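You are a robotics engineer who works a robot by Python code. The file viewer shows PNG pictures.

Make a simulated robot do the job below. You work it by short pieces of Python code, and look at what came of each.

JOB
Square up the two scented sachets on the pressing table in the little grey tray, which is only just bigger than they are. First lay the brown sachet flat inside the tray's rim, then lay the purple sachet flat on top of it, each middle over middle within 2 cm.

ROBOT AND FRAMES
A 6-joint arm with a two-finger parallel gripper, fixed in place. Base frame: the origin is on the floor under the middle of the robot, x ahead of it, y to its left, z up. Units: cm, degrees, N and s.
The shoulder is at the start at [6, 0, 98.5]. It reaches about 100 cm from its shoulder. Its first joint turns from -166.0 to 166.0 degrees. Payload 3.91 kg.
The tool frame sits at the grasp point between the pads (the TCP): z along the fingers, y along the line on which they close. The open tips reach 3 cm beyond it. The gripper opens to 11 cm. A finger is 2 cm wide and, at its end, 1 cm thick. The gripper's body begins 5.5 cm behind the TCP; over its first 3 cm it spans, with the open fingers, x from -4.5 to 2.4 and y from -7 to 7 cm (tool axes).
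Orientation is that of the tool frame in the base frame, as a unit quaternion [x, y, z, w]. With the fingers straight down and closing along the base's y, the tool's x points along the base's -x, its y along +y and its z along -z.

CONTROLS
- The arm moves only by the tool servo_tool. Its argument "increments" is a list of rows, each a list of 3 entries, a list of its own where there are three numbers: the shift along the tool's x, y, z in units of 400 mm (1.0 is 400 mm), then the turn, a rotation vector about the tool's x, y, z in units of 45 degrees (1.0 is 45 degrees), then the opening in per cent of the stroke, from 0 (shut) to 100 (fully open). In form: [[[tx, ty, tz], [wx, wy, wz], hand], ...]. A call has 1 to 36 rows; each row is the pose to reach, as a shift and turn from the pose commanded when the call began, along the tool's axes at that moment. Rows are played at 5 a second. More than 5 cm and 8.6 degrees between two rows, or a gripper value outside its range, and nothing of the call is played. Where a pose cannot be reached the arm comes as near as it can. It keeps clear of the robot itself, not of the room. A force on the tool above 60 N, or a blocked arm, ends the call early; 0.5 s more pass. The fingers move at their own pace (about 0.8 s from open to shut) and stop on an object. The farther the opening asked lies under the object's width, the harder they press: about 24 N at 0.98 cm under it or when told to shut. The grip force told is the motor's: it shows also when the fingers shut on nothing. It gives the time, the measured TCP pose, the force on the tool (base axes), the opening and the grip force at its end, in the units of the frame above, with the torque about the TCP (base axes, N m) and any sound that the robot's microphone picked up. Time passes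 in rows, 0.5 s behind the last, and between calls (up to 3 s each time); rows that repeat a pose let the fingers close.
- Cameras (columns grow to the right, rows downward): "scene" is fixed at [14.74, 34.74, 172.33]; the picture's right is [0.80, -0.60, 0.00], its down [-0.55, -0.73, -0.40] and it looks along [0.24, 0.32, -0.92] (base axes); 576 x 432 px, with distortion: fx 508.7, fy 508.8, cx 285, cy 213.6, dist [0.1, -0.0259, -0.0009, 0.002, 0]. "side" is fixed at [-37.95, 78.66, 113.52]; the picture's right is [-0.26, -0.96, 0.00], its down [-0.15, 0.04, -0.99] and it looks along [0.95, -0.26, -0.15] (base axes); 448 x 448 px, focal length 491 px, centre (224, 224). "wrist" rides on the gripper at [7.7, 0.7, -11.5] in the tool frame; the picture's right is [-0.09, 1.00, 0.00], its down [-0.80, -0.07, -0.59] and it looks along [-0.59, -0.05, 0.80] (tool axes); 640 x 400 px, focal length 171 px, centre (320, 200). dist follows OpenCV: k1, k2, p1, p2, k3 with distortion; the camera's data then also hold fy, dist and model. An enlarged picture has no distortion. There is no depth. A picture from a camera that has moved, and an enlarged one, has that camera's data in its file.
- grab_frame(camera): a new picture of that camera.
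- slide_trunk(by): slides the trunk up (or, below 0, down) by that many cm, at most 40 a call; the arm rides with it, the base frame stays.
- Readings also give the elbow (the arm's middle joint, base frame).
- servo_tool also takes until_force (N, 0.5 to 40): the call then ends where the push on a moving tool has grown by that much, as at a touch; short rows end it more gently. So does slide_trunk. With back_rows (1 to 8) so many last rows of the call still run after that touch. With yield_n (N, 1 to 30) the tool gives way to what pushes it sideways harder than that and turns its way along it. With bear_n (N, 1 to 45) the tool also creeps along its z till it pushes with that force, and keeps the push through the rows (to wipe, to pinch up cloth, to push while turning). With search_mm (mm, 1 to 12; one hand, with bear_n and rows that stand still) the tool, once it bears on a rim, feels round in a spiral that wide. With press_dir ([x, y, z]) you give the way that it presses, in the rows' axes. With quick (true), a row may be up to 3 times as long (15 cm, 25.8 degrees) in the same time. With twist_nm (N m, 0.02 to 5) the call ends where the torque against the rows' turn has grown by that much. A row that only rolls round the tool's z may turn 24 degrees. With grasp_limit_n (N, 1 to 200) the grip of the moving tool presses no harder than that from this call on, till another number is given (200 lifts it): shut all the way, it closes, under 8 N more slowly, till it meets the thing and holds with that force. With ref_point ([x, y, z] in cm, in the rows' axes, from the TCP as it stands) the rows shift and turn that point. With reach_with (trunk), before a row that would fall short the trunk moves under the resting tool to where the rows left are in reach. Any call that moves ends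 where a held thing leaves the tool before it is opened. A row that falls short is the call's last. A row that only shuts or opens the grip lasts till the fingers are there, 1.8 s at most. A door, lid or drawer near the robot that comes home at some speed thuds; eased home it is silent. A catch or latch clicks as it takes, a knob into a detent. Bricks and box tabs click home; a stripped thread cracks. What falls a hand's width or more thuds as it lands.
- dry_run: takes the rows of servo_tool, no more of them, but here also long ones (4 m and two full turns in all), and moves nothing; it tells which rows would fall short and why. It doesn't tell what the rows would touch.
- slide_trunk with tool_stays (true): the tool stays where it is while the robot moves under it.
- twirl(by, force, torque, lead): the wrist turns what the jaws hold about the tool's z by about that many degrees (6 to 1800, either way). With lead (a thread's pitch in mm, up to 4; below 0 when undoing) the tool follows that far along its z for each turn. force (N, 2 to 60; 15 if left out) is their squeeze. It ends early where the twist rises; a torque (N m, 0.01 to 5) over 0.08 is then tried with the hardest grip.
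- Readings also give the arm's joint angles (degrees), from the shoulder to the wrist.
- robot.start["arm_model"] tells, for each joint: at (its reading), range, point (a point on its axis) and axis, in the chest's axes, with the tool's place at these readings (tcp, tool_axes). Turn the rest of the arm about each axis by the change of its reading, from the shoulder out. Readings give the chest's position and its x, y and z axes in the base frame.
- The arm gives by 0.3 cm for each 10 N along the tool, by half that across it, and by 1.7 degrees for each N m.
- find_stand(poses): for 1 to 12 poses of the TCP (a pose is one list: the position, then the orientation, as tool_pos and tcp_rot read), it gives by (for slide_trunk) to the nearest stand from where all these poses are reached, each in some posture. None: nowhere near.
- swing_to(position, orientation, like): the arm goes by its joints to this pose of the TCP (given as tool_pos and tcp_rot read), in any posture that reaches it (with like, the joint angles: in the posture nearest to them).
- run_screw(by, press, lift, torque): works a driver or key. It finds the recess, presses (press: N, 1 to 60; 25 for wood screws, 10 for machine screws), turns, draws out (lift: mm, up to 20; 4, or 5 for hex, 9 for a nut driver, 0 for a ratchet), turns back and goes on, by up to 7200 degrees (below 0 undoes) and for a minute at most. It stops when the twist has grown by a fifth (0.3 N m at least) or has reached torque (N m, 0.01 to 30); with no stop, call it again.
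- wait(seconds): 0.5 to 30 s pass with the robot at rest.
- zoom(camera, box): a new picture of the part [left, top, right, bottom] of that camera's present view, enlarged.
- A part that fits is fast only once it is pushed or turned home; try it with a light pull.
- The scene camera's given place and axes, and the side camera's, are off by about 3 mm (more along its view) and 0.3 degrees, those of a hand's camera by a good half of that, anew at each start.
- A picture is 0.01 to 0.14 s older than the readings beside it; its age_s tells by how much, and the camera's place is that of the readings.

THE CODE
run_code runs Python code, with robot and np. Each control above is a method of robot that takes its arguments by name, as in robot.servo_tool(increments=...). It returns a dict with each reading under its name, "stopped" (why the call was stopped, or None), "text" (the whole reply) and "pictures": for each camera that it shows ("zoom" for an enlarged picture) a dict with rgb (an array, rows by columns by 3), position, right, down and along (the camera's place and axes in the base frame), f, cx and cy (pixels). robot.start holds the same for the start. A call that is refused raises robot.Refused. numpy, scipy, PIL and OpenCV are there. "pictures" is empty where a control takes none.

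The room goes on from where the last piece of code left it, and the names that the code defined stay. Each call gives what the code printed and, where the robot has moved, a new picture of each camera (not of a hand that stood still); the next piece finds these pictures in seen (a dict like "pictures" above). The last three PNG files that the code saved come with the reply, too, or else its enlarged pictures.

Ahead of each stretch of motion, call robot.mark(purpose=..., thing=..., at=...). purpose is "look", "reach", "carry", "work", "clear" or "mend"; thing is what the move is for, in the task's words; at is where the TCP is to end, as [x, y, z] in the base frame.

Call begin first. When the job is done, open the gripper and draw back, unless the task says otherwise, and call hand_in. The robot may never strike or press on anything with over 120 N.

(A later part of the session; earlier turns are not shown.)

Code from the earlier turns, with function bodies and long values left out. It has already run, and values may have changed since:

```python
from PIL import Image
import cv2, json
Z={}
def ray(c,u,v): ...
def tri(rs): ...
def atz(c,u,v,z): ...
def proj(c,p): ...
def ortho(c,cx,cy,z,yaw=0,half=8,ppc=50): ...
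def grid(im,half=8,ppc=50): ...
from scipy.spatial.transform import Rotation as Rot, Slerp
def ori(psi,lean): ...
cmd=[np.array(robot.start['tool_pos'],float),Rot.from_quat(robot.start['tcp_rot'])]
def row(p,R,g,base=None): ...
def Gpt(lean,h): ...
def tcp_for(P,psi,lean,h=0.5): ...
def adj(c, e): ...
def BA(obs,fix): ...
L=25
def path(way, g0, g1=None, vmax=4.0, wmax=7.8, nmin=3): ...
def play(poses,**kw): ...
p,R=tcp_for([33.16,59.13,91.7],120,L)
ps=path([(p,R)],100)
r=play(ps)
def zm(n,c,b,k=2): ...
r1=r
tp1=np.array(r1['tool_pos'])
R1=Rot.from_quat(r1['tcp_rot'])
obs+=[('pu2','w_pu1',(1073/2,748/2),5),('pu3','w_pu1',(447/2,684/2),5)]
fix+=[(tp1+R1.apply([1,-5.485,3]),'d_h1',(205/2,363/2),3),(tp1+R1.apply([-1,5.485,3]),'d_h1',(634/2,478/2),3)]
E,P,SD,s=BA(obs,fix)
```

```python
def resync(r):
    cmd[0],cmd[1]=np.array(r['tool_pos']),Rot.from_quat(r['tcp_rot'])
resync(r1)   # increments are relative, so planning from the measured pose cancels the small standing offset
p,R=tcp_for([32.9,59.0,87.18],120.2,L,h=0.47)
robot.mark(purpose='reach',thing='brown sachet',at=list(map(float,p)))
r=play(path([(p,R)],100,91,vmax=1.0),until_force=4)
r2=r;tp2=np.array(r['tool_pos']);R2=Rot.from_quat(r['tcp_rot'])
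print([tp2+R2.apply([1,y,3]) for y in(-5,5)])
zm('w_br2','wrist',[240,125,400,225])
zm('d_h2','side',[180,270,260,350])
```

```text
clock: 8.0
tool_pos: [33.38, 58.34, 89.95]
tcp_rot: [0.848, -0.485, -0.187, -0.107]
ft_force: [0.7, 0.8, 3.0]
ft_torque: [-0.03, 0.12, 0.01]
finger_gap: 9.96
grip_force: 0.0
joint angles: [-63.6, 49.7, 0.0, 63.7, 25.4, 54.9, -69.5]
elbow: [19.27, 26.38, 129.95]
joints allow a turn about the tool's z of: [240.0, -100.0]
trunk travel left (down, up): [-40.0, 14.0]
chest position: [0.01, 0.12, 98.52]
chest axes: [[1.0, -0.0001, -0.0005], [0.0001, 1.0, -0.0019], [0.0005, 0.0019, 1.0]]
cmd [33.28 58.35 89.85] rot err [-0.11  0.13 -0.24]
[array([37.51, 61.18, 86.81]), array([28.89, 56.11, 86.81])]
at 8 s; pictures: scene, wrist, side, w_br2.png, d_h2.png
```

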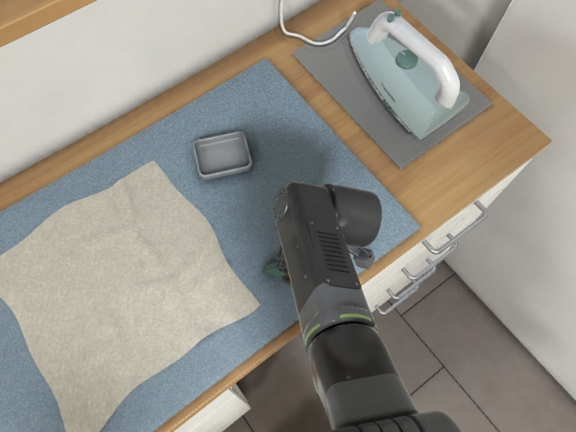

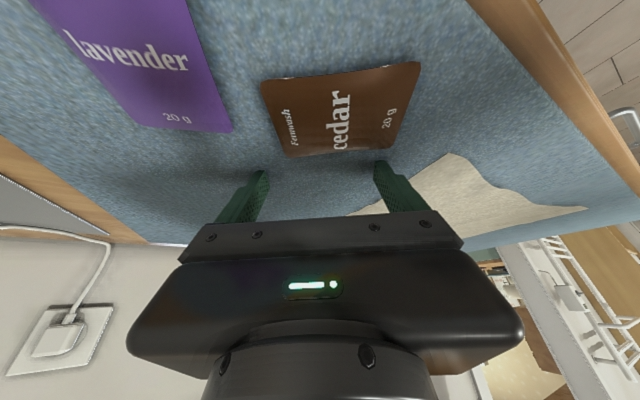

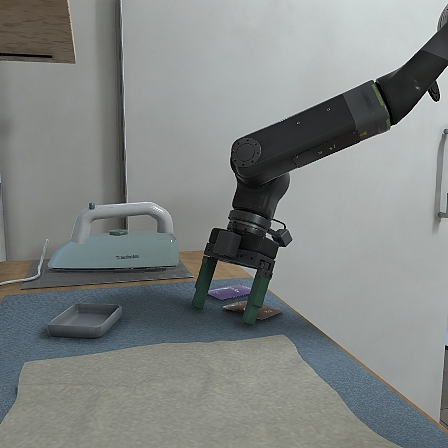

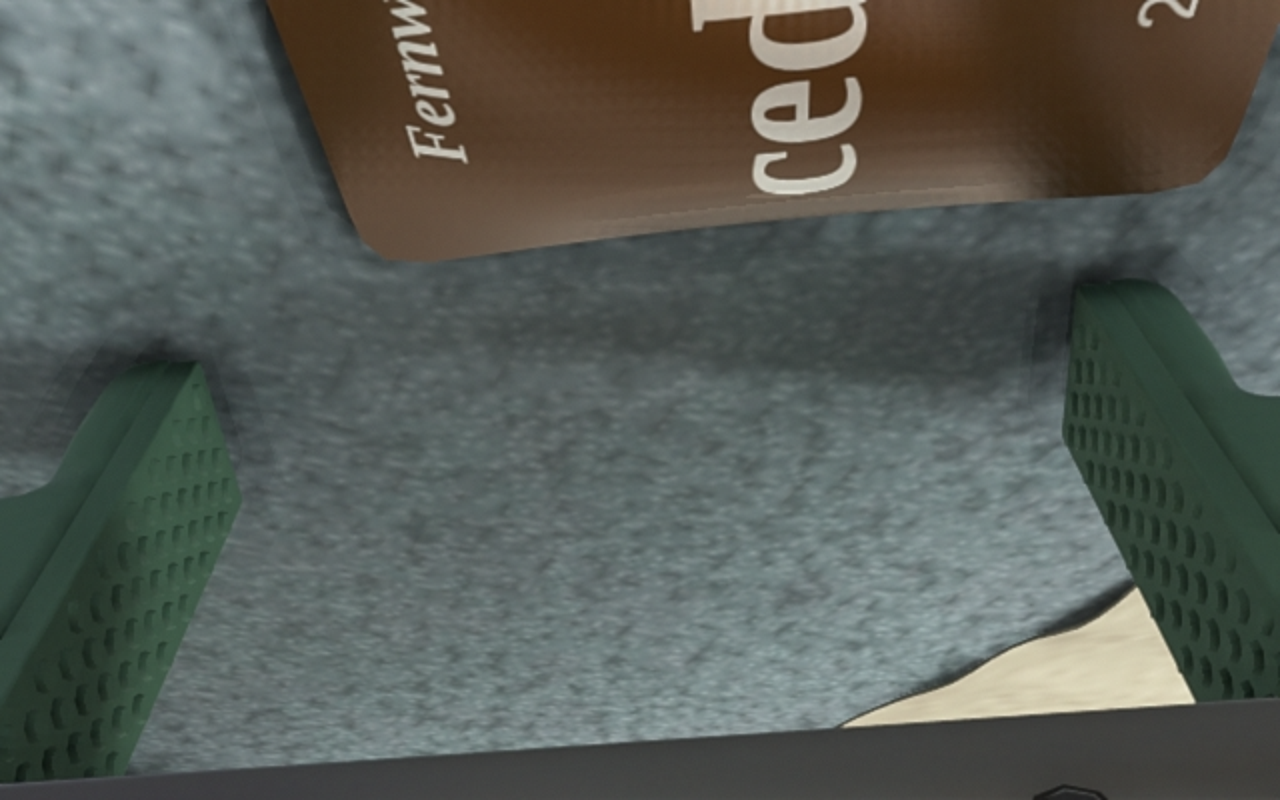

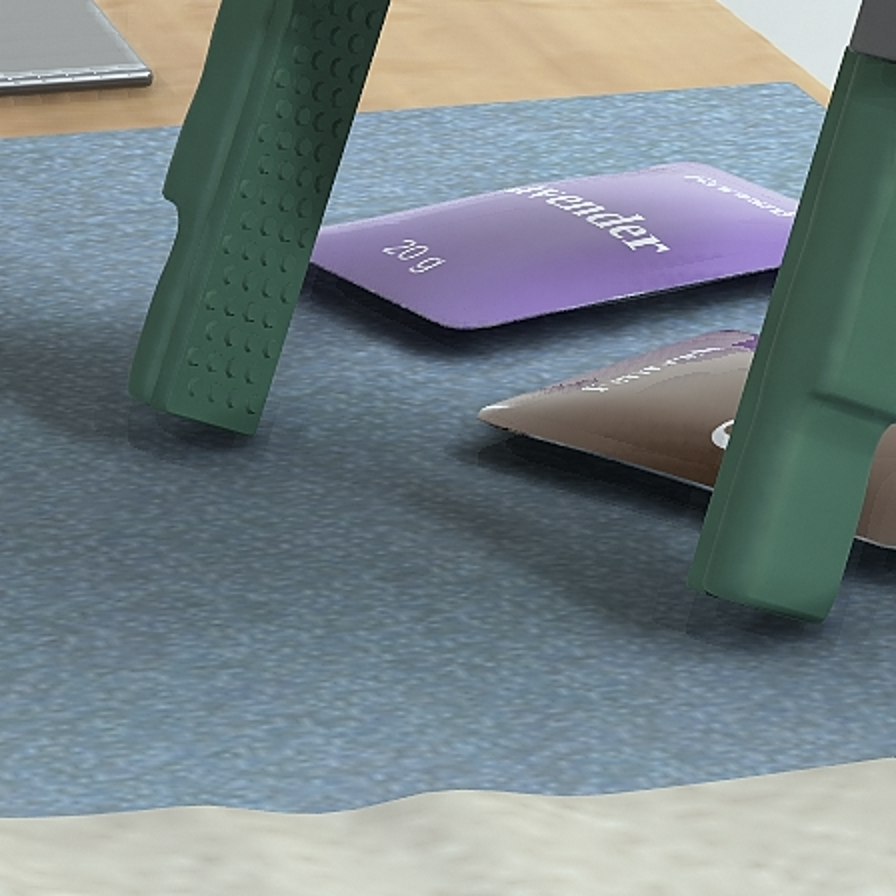

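```python
zm('w_br3','wrist',[245,50,437,170])
zm('w_pu3','wrist',[30,0,254,140])
zm('d_h3','side',[205,270,290,355])
for i in range(4):print(i,2*proj(adj(Z['w_pu3'],E[2]),P['pu%d'%i]))
```

```text
0 [-1090.08 -1243.19]
1 [ 631.07 -777.72]
2 [1165.33  743.45]
3 [627.29 695.85]
at 8 s; pictures: w_br3.png, w_pu3.png, d_h3.png
```

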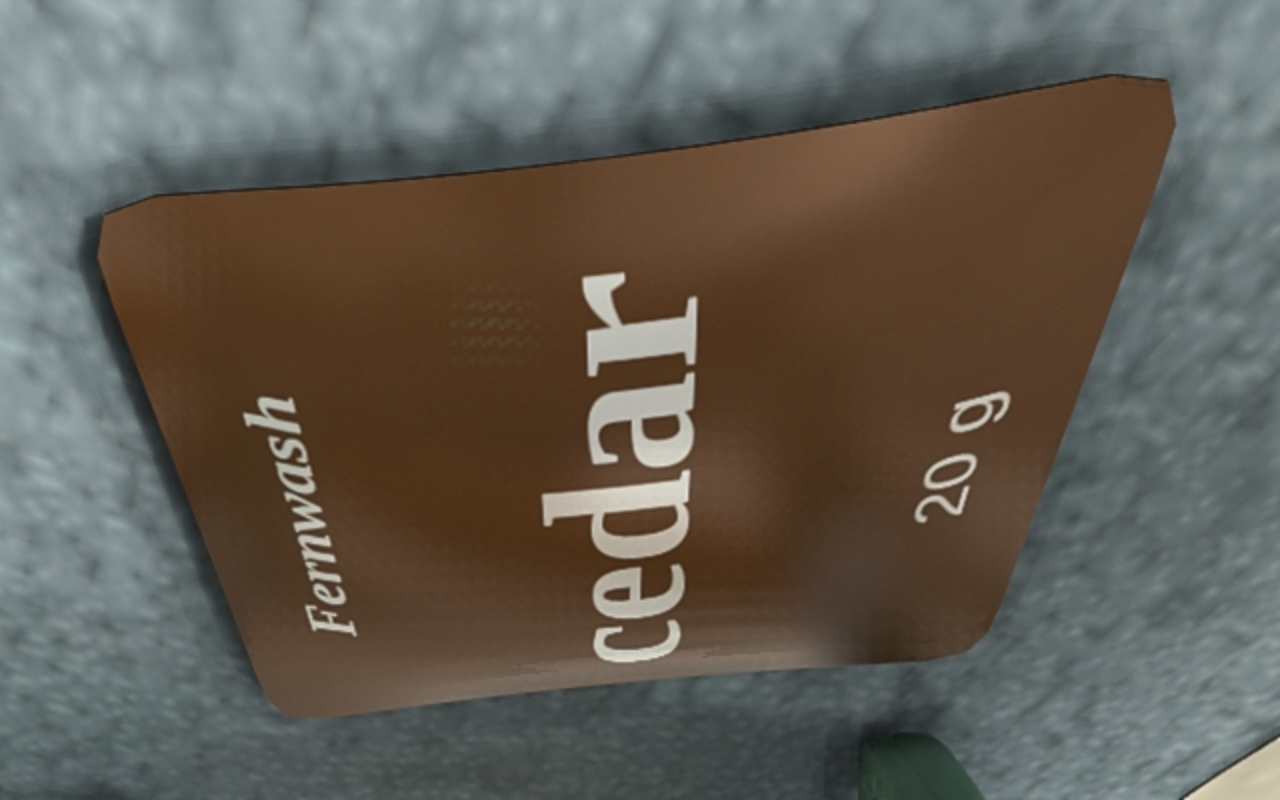

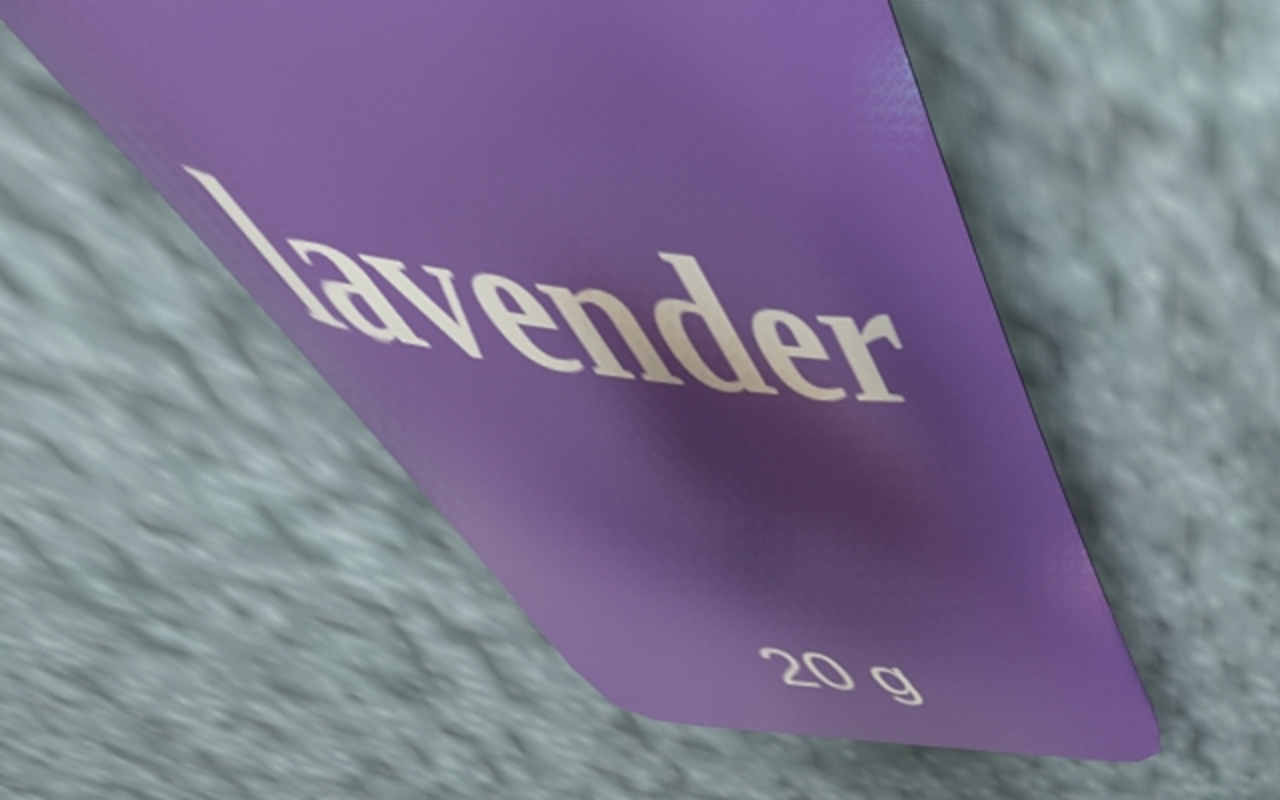

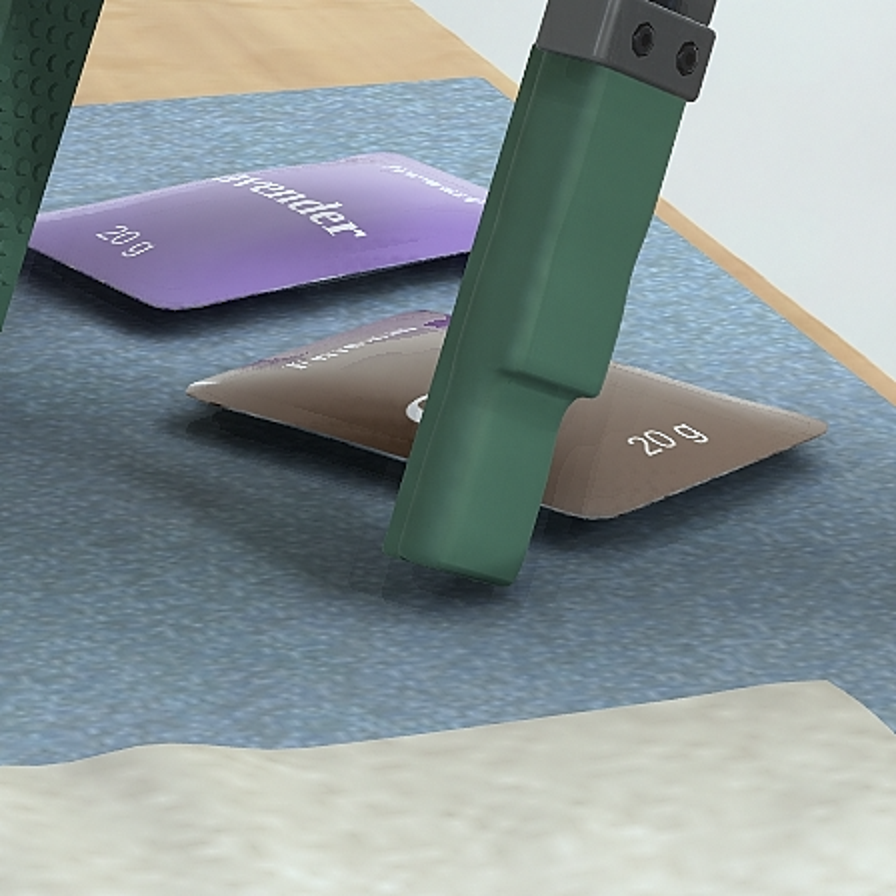

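```python
for i,uv in enumerate([(274,709),(104,214),(1169,81),(972,650)]):obs.append(('nb%d'%i,'w_br3',np.array(uv)/2,3))
obs+=[('nb0','d_h3',(186/2,392/2),3),('nb2','d_h3',(829/2,426/2),3),('nb3','d_h3',(592/2,519/2),6),('nb1','d_h3',(432/2,309/2),8)]
obs+=[('pu2','w_pu3',(1160/2,750/2),4),('pu3','w_pu3',(615/2,706/2),4)]
# lettering: foot of the r in lavender, top of the d
obs+=[('t_r','w_pu1',(818/2,257/2),2),('t_r','w_pu3',(905/2,402/2),2),('t_r','s_pu',(231,250),3),('t_d','w_pu1',(574/2,68/2),2),('t_d','w_pu3',(659/2,253/2),2),('t_d','s_pu',(270,236),4)]
for (x,y),uv in {(1,-4.98):(198,362),(-1,-4.98):(241,497),(1,4.98):(1076,285),(-1,4.98):(1062,437)}.items():
    fix.append((tp2+R2.apply([x,y,3]),'w_br2',np.array(uv)/2,2))
fix+=[(tp2+R2.apply([1,-4.98,3]),'d_h2',(256/2,436/2),3),(tp2+R2.apply([-1,4.98,3]),'d_h2',(688/2,588/2),3)]
E,P,SD,s=BA(obs,fix)
print(E,s.cost)
for k in P:print(k,P[k],SD[k])
print(s.fun[18:].reshape(-1,2).T)
def rect(n):
    q=np.array([P[n+str(i)] for i in range(4)]);a=q[0]+q[1]-q[2]-q[3];b=q[0]+q[3]-q[1]-q[2]
    return q.mean(0),np.linalg.norm(a)/2,np.linalg.norm(b)/2,np.degrees(np.arctan2(a[1],a[0])),np.degrees(np.arctan2(b[1],b[0]))
for n in('br','nb','pu','tr'):print(n,rect(n))
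# mat height from its texture in the two wrist pictures
cA=adj(Z['w_br1'],E[2]);cB=adj(Z['w_br2'],E[2])
zm('w_mat','wrist',[130,100,290,200]);cB=adj(Z['w_mat'],E[2]);cA=adj(r1['pictures']['wrist'],E[2])
def hp(im):
    g=im.astype('f4').mean(2);return cv2.GaussianBlur(g,(0,0),2)-cv2.GaussianBlur(g,(0,0),12)
for z in np.arange(86.2,87.2,0.1):
    a=hp(ortho(cA,41,62,z,half=1.5));b=hp(ortho(cB,41,62,z,half=1.5))
    print(round(z,1),round(float(np.corrcoef(a.ravel(),b.ravel())[0,1]),2),end='; ')
```

```text
[[ 0.16  0.15  1.34 -0.36  0.21 -0.26]
 [-0.04  0.15  0.22 -0.3   0.26 -0.28]
 [ 0.11  0.01  0.21  0.17  0.15 -0.22]] 27.091420813536338
br0 [35.03 63.54 87.22] [0.07 0.08 0.08]
br1 [37.9  58.69 87.25] [0.09 0.09 0.1 ]
br2 [30.79 54.52 87.22] [0.05 0.06 0.09]
br3 [27.94 59.36 87.25] [0.06 0.07 0.08]
mat [54.61 47.12 86.6 ] [0.17 0.09 0.14]
nb0 [36.32 58.21 87.28] [0.08 0.1  0.1 ]
nb1 [39.07 53.41 87.39] [0.05 0.15 0.25]
nb2 [32.2  49.28 87.28] [0.08 0.05 0.09]
nb3 [29.25 54.04 87.3 ] [0.15 0.1  0.13]
pu0 [48.14 51.26 87.23] [0.14 0.1  0.14]
pu1 [42.73 49.5  87.3 ] [0.12 0.08 0.13]
pu2 [40.24 57.38 87.21] [0.06 0.07 0.09]
pu3 [45.56 59.08 87.29] [0.09 0.09 0.11]
t_d [43.16 53.24 88.54] [0.08 0.1  0.17]
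t_r [41.89 53.66 88.42] [0.07 0.11 0.2 ]
tr0 [31.43 84.6  88.65] [0.21 0.16 0.2 ]
tr1 [40.03 80.95 88.57] [0.2  0.17 0.22]
tr2 [37.29 74.4  88.59] [0.18 0.15 0.21]
tr3 [28.65 77.87 88.56] [0.19 0.14 0.19]
[[ 0.38 -0.16 -0.27 -0.42  0.62  0.36 -0.01  0.78  0.56  0.54  0.48 -0.19
  -0.1   0.66 -0.    0.01  0.02  0.41 -0.14 -0.57  0.23  0.07 -0.17 -0.06
   0.18 -0.01  0.05 -0.04  0.11 -0.07  0.39 -0.46 -2.83  0.07 -0.44 -0.99
  -1.    0.35  0.07  0.27 -0.01 -0.59 -1.1   0.02 -0.54  0.15  0.53 -0.46
   0.51 -0.09 -0.11  0.12  0.14 -0.13 -1.19  0.77 -0.25 -0.64 -0.3   1.4
   0.31 -1.19  1.02  1.36  0.21 -0.61  0.25 -1.24]
 [ 0.26  0.01 -0.6   1.93  0.39  0.19 -0.07  0.65  0.65 -0.53  0.15 -0.75
  -0.51  0.2  -0.01  0.   -0.05  0.    0.71 -0.45 -0.48  0.15 -0.1  -0.14
   0.1  -0.04  0.03 -0.09  0.06 -0.36  0.13  0.85  0.37  0.04  0.48  0.45
   0.45 -0.44 -0.07 -0.09  0.   -0.48  0.06  0.   -0.28 -0.47 -0.62 -0.35
   0.37 -0.07 -0.07  0.09  0.05  0.58  1.41 -2.74 -1.   -0.49 -0.07  0.
   0.67  0.21 -2.    0.87  0.16  1.2  -0.08 -0.83]]
br (array([32.92, 59.03, 87.23]), np.float64(8.240912690979025), np.float64(5.625398813909648), np.float64(30.43239738806461), np.float64(120.51344567374005))
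nb (array([34.21, 53.74, 87.31]), np.float64(8.112421294814192), np.float64(5.561668188302326), np.float64(30.77288309990501), np.float64(120.74285916713245))
pu (array([44.17, 54.31, 87.26]), np.float64(8.245860229491006), np.float64(5.639709009500435), np.float64(-72.09572600091654), np.float64(17.859901508850292))
tr (array([34.35, 79.46, 88.59]), np.float64(7.191434213017859), np.float64(9.326338904001162), np.float64(67.44593016684968), np.float64(157.57649626668592))
Traceback (most recent call last):
  File "code13", line 20, in <module>
    zm('w_mat','wrist',[130,100,290,200]);cB=adj(Z['w_mat'],E[2]);cA=adj(r1['pictures']['wrist'],E[2])
                                                                         ~~~~~~~~~~~~~~^^^^^^^^^
KeyError: 'wrist'
at 8 s; pictures: w_mat.png
```

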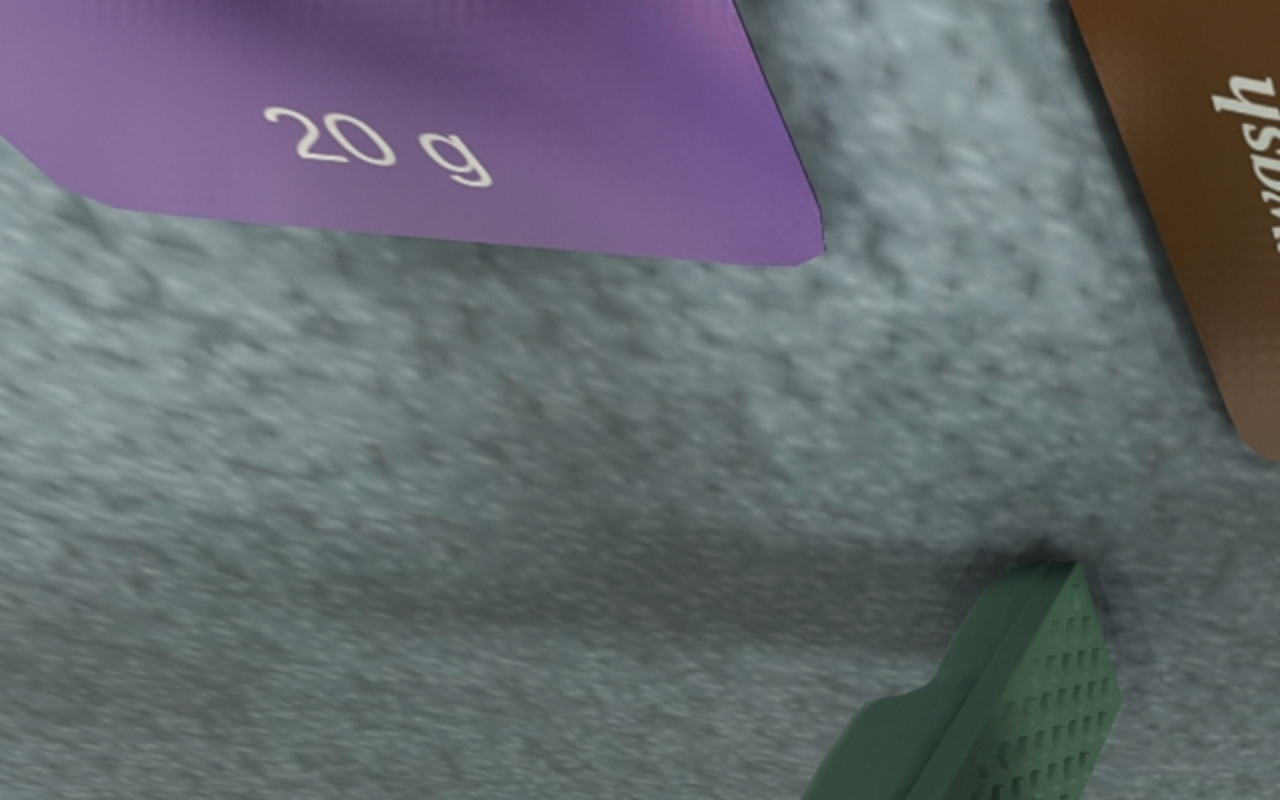

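```python
ZC=86.87   # height of the tips' lowest corner at a grasp
def grasp_pose(xy,psi,zc,h=0.4):
    return tcp_for([xy[0],xy[1],zc+h],psi,L,h)
p,R=grasp_pose([34.2,53.75],120.7,ZC)
yax=R.apply([0,1,0]);lat=(p-cmd[0])@yax*yax
w1=cmd[0]+lat*0.7+[0,0,1.6]+0.1*(p-cmd[0]); w2=p+[0,0,1.6]+0.15*(cmd[0]+lat-p)
robot.mark(purpose='mend',thing='brown sachet',at=list(map(float,p)))
r=play(path([(w1,R),(w2,R),(p,R)],91,vmax=1.3),until_force=5)
r3=r;tp3=np.array(r['tool_pos']);R3=Rot.from_quat(r['tcp_rot'])
print([tp3+R3.apply([1,y,3]) for y in(-5,5)])
zm('w_br4','wrist',[240,120,400,220])
zm('d_h4','side',[205,270,290,355])
```

```text
clock: 11.4
tool_pos: [34.84, 52.99, 90.04]
tcp_rot: [0.85, -0.482, -0.186, -0.107]
ft_force: [0.1, 0.1, 0.4]
ft_torque: [0.02, -0.01, 0.02]
finger_gap: 9.99
grip_force: 0.1
joint angles: [-59.8, 45.8, 0.0, 71.0, 27.1, 53.5, -75.6]
elbow: [19.66, 23.44, 132.08]
joints allow a turn about the tool's z of: [240.0, -90.0]
trunk travel left (down, up): [-40.0, 14.0]
chest position: [0.02, 0.1, 98.52]
chest axes: [[1.0, 0.0, -0.0006], [0.0, 1.0, -0.0018], [0.0006, 0.0018, 1.0]]
cmd [34.56 53.15 90.01] rot err [ 0.07  0.23 -0.2 ]
[array([38.96, 55.86, 86.91]), array([30.38, 50.73, 86.88])]
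at 11 s; pictures: scene, wrist, side, w_br4.png, d_h4.png
```

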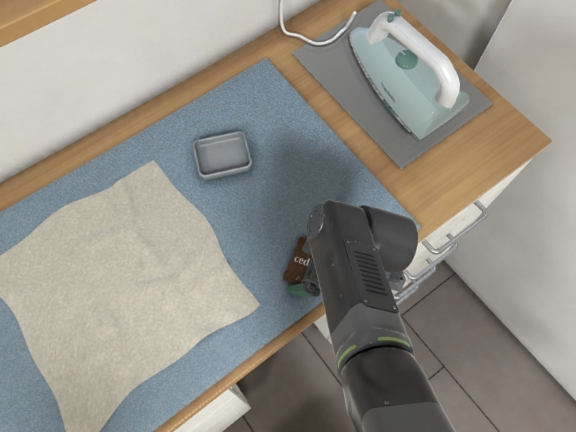

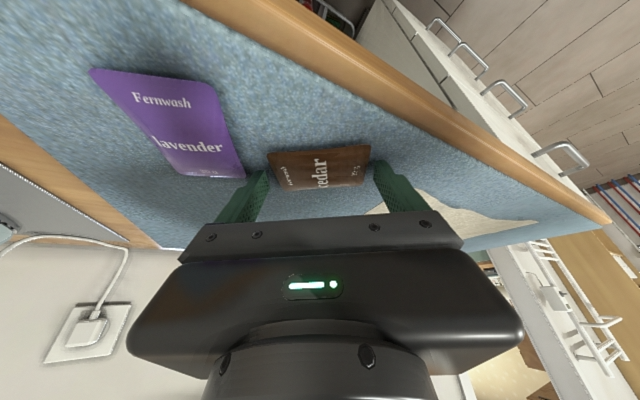

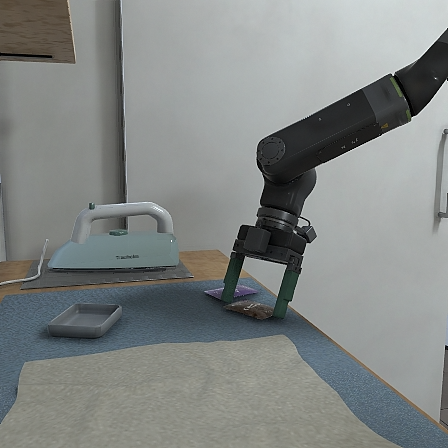

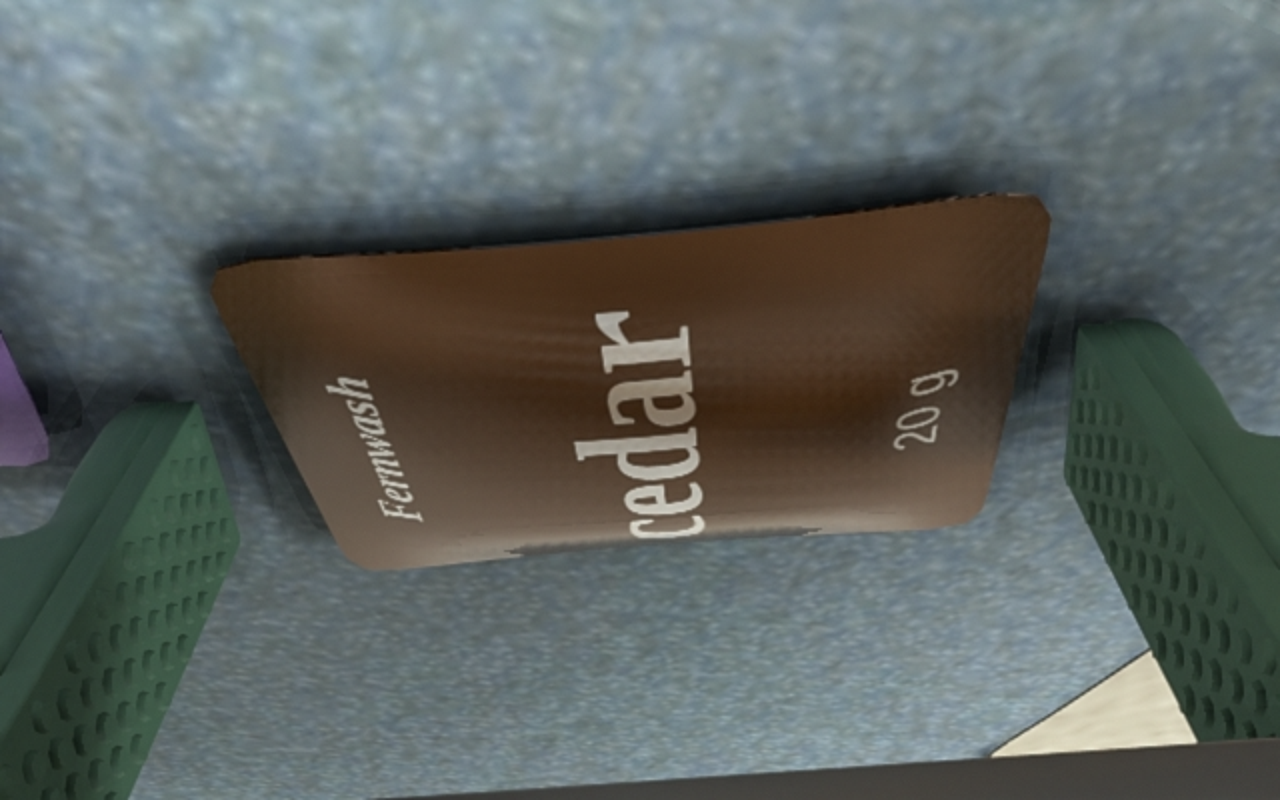

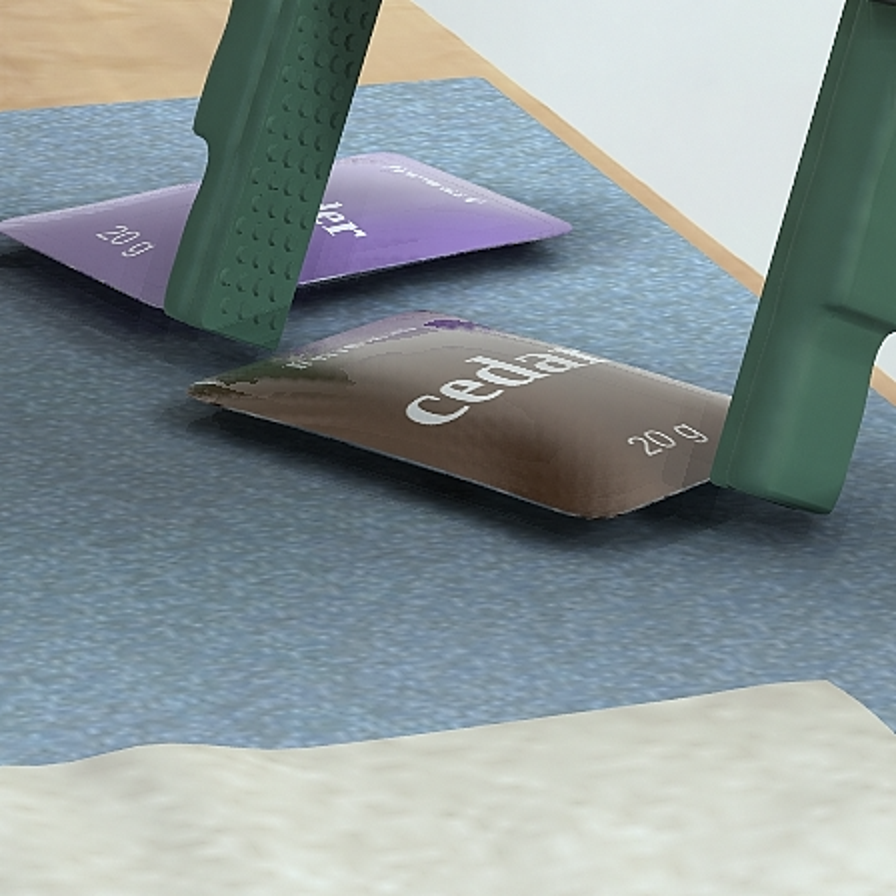

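```python
robot.mark(purpose='reach',thing='brown sachet',at=list(map(float,cmd[0])))
r=play([(cmd[0],cmd[1],0)],grasp_limit_n=8)
zm('w_br5','wrist',[240,120,400,220])
zm('d_h5','side',[205,270,290,355])
```

```text
clock: 13.6
tool_pos: [34.8, 53.14, 89.9]
tcp_rot: [0.85, -0.48, -0.187, -0.109]
ft_force: [0.5, -1.0, 2.4]
mean force: [0.0, -0.09, 0.56]
ft_torque: [0.03, -0.05, -0.05]
finger_gap: 7.94
grip_force: 4.8
joint angles: [-59.9, 45.8, 0.0, 71.1, 27.2, 53.2, -75.7]
elbow: [19.66, 23.44, 132.08]
joints allow a turn about the tool's z of: [240.0, -90.0]
trunk travel left (down, up): [-40.0, 14.0]
chest position: [0.01, 0.09, 98.52]
chest axes: [[1.0, 0.0, -0.0005], [0.0, 1.0, -0.0016], [0.0005, 0.0016, 1.0]]
cmd [34.56 53.15 90.01] rot err [ 0.17 -0.   -0.43]
at 14 s; pictures: scene, wrist, side, w_br5.png, d_h5.png
```

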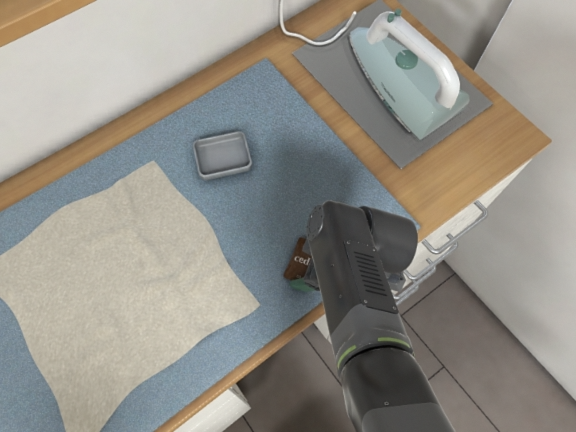

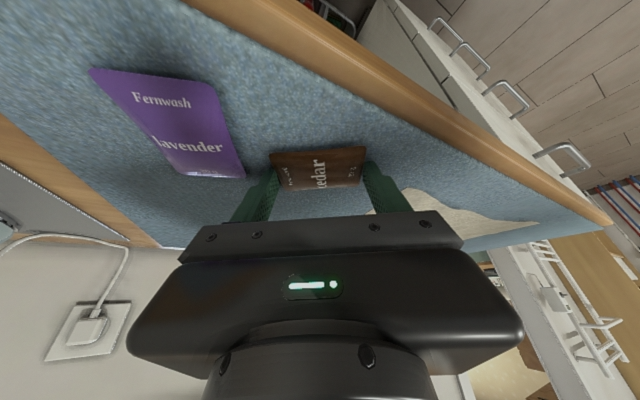

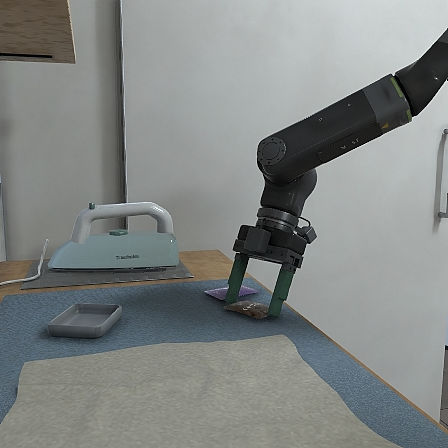

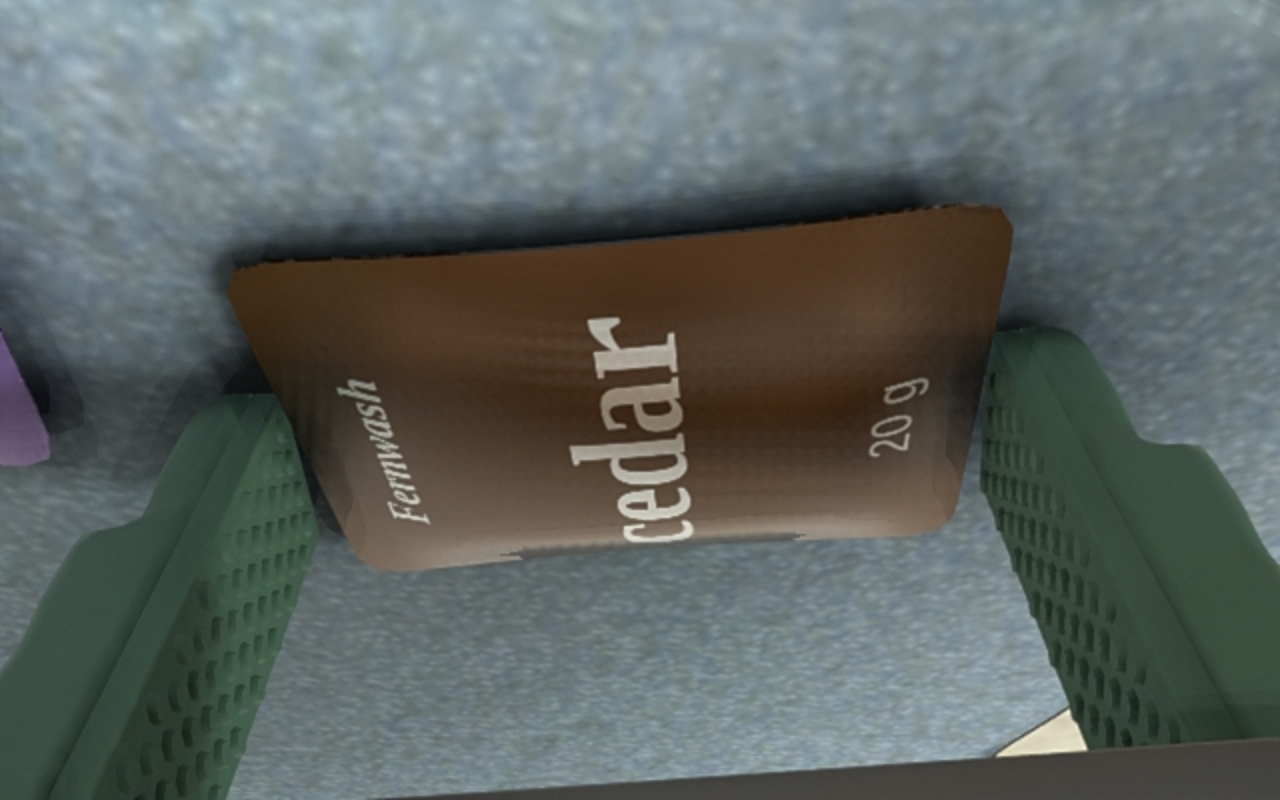

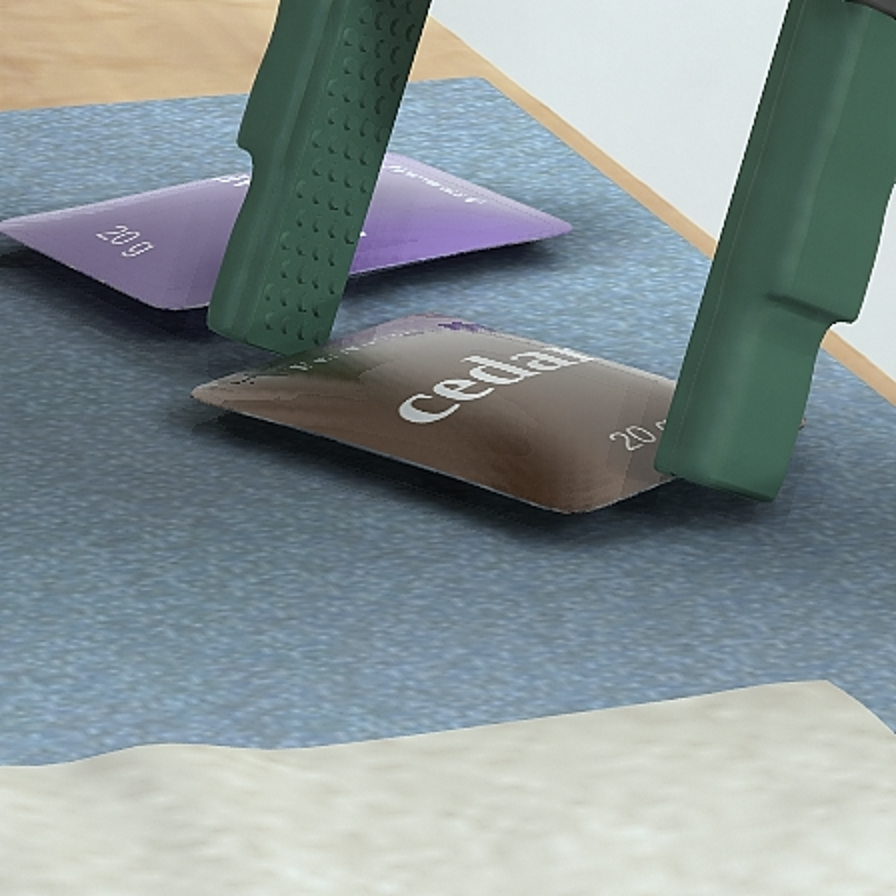

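```python
zm('s_tray2','scene',[175,115,271,195])
print(np.abs(Z['s_tray2']['rgb'].astype(float)-Z['s_tray']['rgb']).mean())
Image.fromarray(grid(ortho(adj(Z['s_tray2'],E[0]),34.35,79.7,88.62,-22.5))).save('s_tray2.png')
```

```text
21.607010962111538
at 14 s; pictures: s_tray2.png
```

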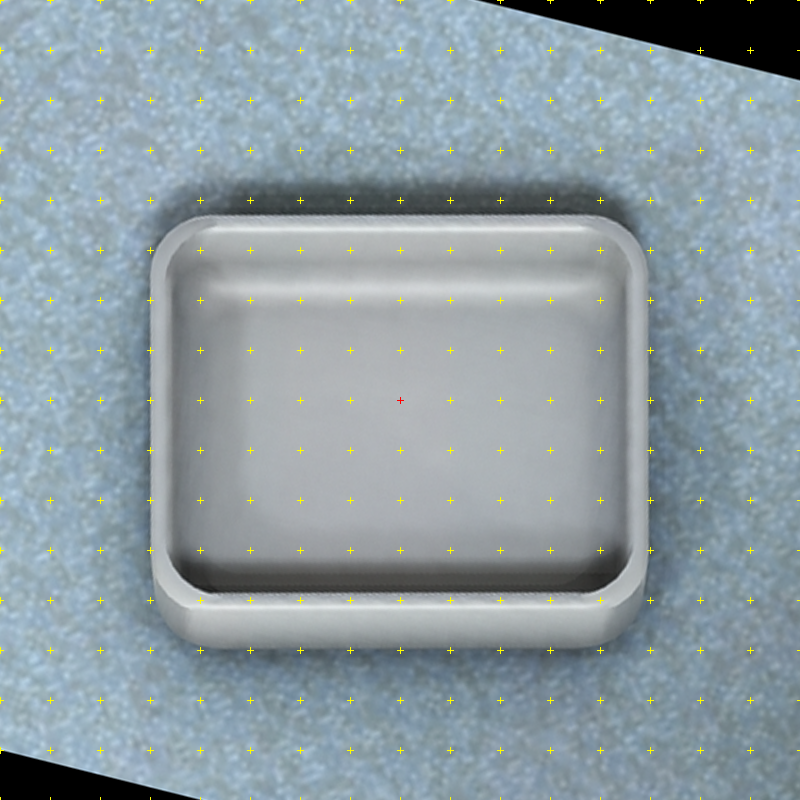

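```python
TR=np.array([34.27,79.52])
p,R=grasp_pose(TR,67.5,91.0)
sl=Slerp([0,1],Rot.concatenate([cmd[1],R]))
def via(f,z):
    q=cmd[0]+(p-cmd[0])*f;q[2]=z;return (q,sl(f))
way=[via(0.0,cmd[0][2]+1.8),via(0.1,cmd[0][2]+4),via(0.3,p[2]+1.2),via(0.8,p[2]+1.2),(p,R)]
ps=path(way,0,vmax=2.8,wmax=6);print(len(ps),robot.dry_run(increments=[row(*q) for q in ps])['text'])
robot.mark(purpose='carry',thing='brown sachet',at=list(map(float,p)))
r=play(ps)
r4=r;tp4=np.array(r['tool_pos']);R4=Rot.from_quat(r['tcp_rot'])
zm('w_t1','wrist',[232,95,408,205])
zm('d_t1','side',[35,255,135,355])
```

```text
14 every row is in reach
clock: 17.0
tool_pos: [34.19, 78.94, 94.13]
tcp_rot: [-0.545, 0.809, 0.118, 0.184]
ft_force: [0.5, -0.2, 0.3]
ft_torque: [0.02, 0.0, 0.02]
finger_gap: 7.47
grip_force: 6.7
joint angles: [-75.7, 69.7, 0.0, 21.4, -4.2, 63.8, 8.9]
elbow: [15.35, 37.4, 118.06]
joints allow a turn about the tool's z of: [160.0, -180.0]
trunk travel left (down, up): [-40.0, 14.0]
chest position: [0.09, 0.22, 98.44]
chest axes: [[1.0, 0.0, -0.0003], [0.0, 1.0, -0.0027], [0.0003, 0.0027, 1.0]]
cmd [34.   78.88 94.14] rot err [ 0.37 -0.26 -0.52]
at 17 s; pictures: scene, wrist, side, w_t1.png, d_t1.png
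```

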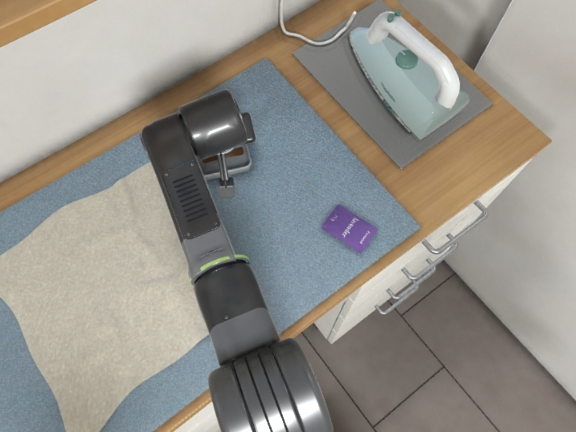

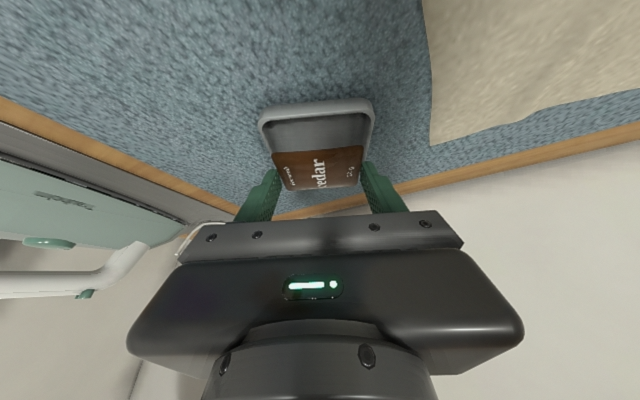

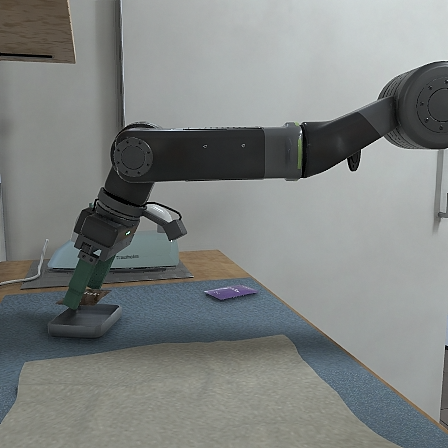

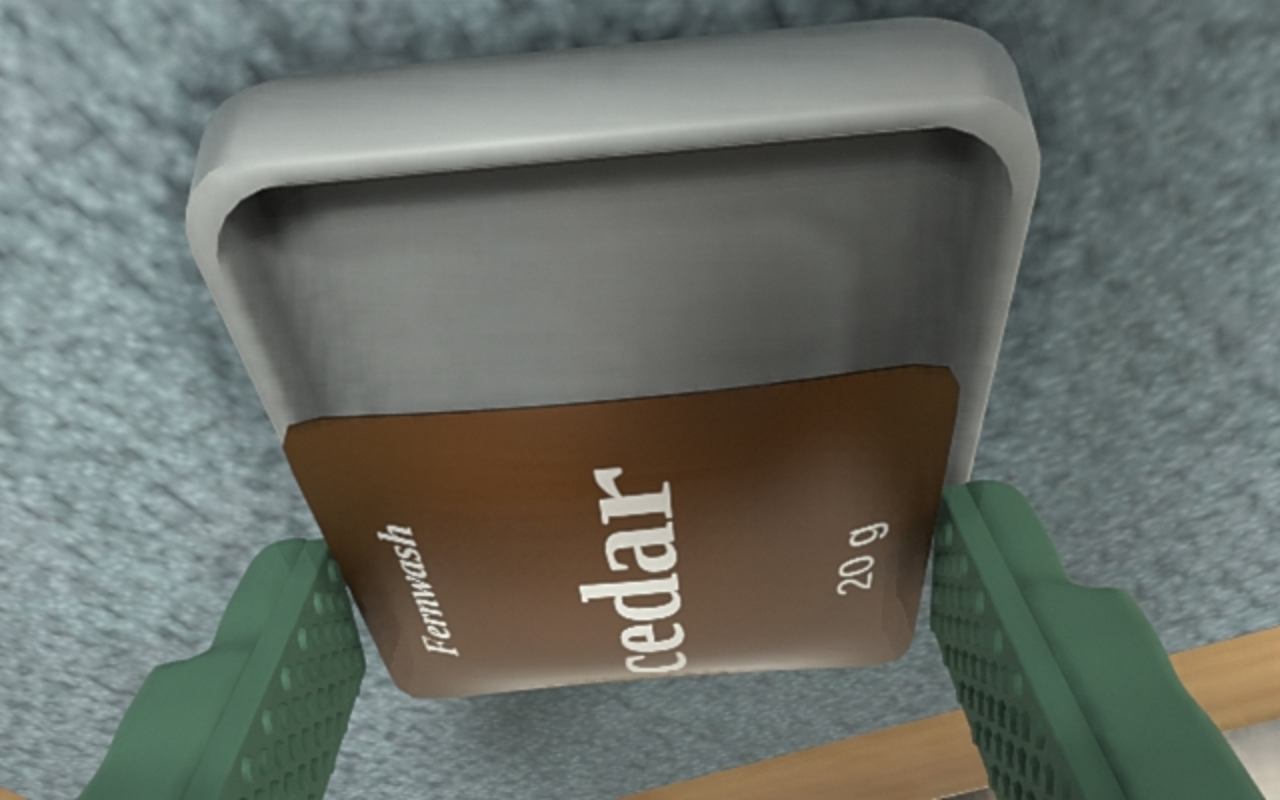

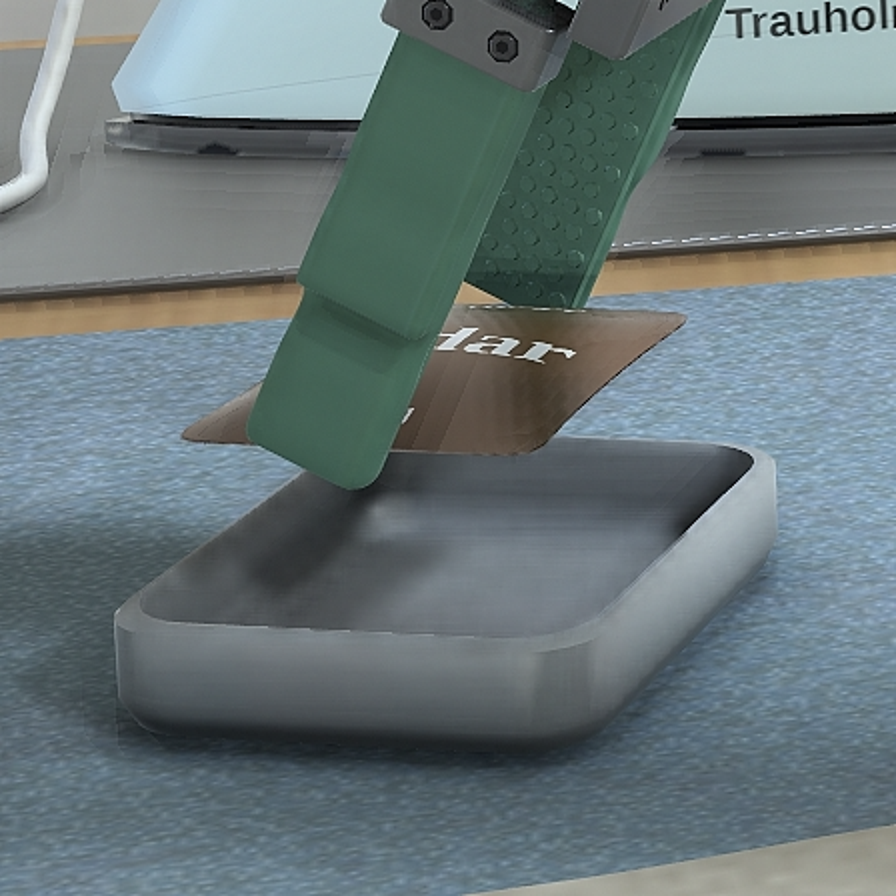

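```python
cw=adj(Z['w_t1'],E[2]);cs=adj(Z['d_t1'],E[1])
ut=np.array([np.cos(np.radians(-22.5)),np.sin(np.radians(-22.5)),0]);vt=np.array([-ut[1],ut[0],0])
def tf(p):
    d=np.array(p)-[*TR,0];return np.array([d@ut,d@vt,d[2]])
# held sachet corners
for a,b in [((288,426),(688,316)),((950,367),(540,452)),((903,657),(181,437))]:
    q,e=tri([ray(cw,a[0]/2,a[1]/2),ray(cs,b[0]/2,b[1]/2)]);print('sachet',tf(q),e)
print('tips',[tf(tp4+R4.apply([1,y,3])) for y in(-3.73,3.73)])
for z in (88.4,88.6,88.8):
    print(z,[tf(atz(cw,u/2,v/2,z))[:2] for u,v in [(270,187),(940,127),(218,255),(1012,195),(187,228),(1040,165),(285,440),(970,478)]])
for z in (91.3,91.5):
    print(z,[tf(atz(cw,u/2,v/2,z))[:2] for u,v in [(288,426),(950,367),(903,657),(402,691)]])
print('side rim',[tf(atz(cs,u/2,v/2,88.6))[:2] for u,v in [(180,625),(520,638),(600,612),(752,462),(300,484),(145,600)]])
print('side finger',2*proj(cs,tp4+R4.apply([1,3.73,3])),2*proj(cs,tp4+R4.apply([-1,4.73,3])))
Image.fromarray(grid(ortho(cw,*TR,88.6,-22.5))).save('o1.png')
```

```text
sachet [ 3.67 -2.59 91.37] [0.09, 0.09]
sachet [-3.39 -2.73 91.32] [0.11, 0.11]
sachet [-3.56  2.97 91.31] [0.03, 0.03]
tips [array([ 3.91, -0.17, 91.03]), array([-3.55, -0.21, 90.95])]
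88.4 [array([ 3.98, -3.22]), array([-3.63, -3.28]), array([ 4.91, -2.37]), array([-4.6 , -2.32]), array([ 5.13, -2.77]), array([-4.85, -2.69]), array([5.12, 0.8 ]), array([-4.91,  2.64])]
88.6 [array([ 3.91, -3.36]), array([-3.58, -3.42]), array([ 4.82, -2.52]), array([-4.54, -2.48]), array([ 5.04, -2.92]), array([-4.78, -2.85]), array([5.03, 0.6 ]), array([-4.85,  2.41])]
88.8 [array([ 3.84, -3.5 ]), array([-3.53, -3.56]), array([ 4.74, -2.68]), array([-4.48, -2.64]), array([ 4.95, -3.07]), array([-4.72, -3.  ]), array([4.94, 0.39]), array([-4.78,  2.17])]
91.3 [array([ 3.72, -2.39]), array([-3.43, -2.55]), array([-3.57,  3.04]), array([3.79, 3.12])]
91.5 [array([ 3.64, -2.59]), array([-3.37, -2.75]), array([-3.51,  2.73]), array([3.71, 2.81])]
side rim [array([-4.56,  2.63]), array([-4.38, -2.77]), array([-3.14, -3.58]), array([ 4.13, -3.55]), array([1.97, 3.64]), array([-3.61,  3.67])]
side finger [376.38 466.33] [233.89 429.64]
at 17 s; pictures: o1.png
```

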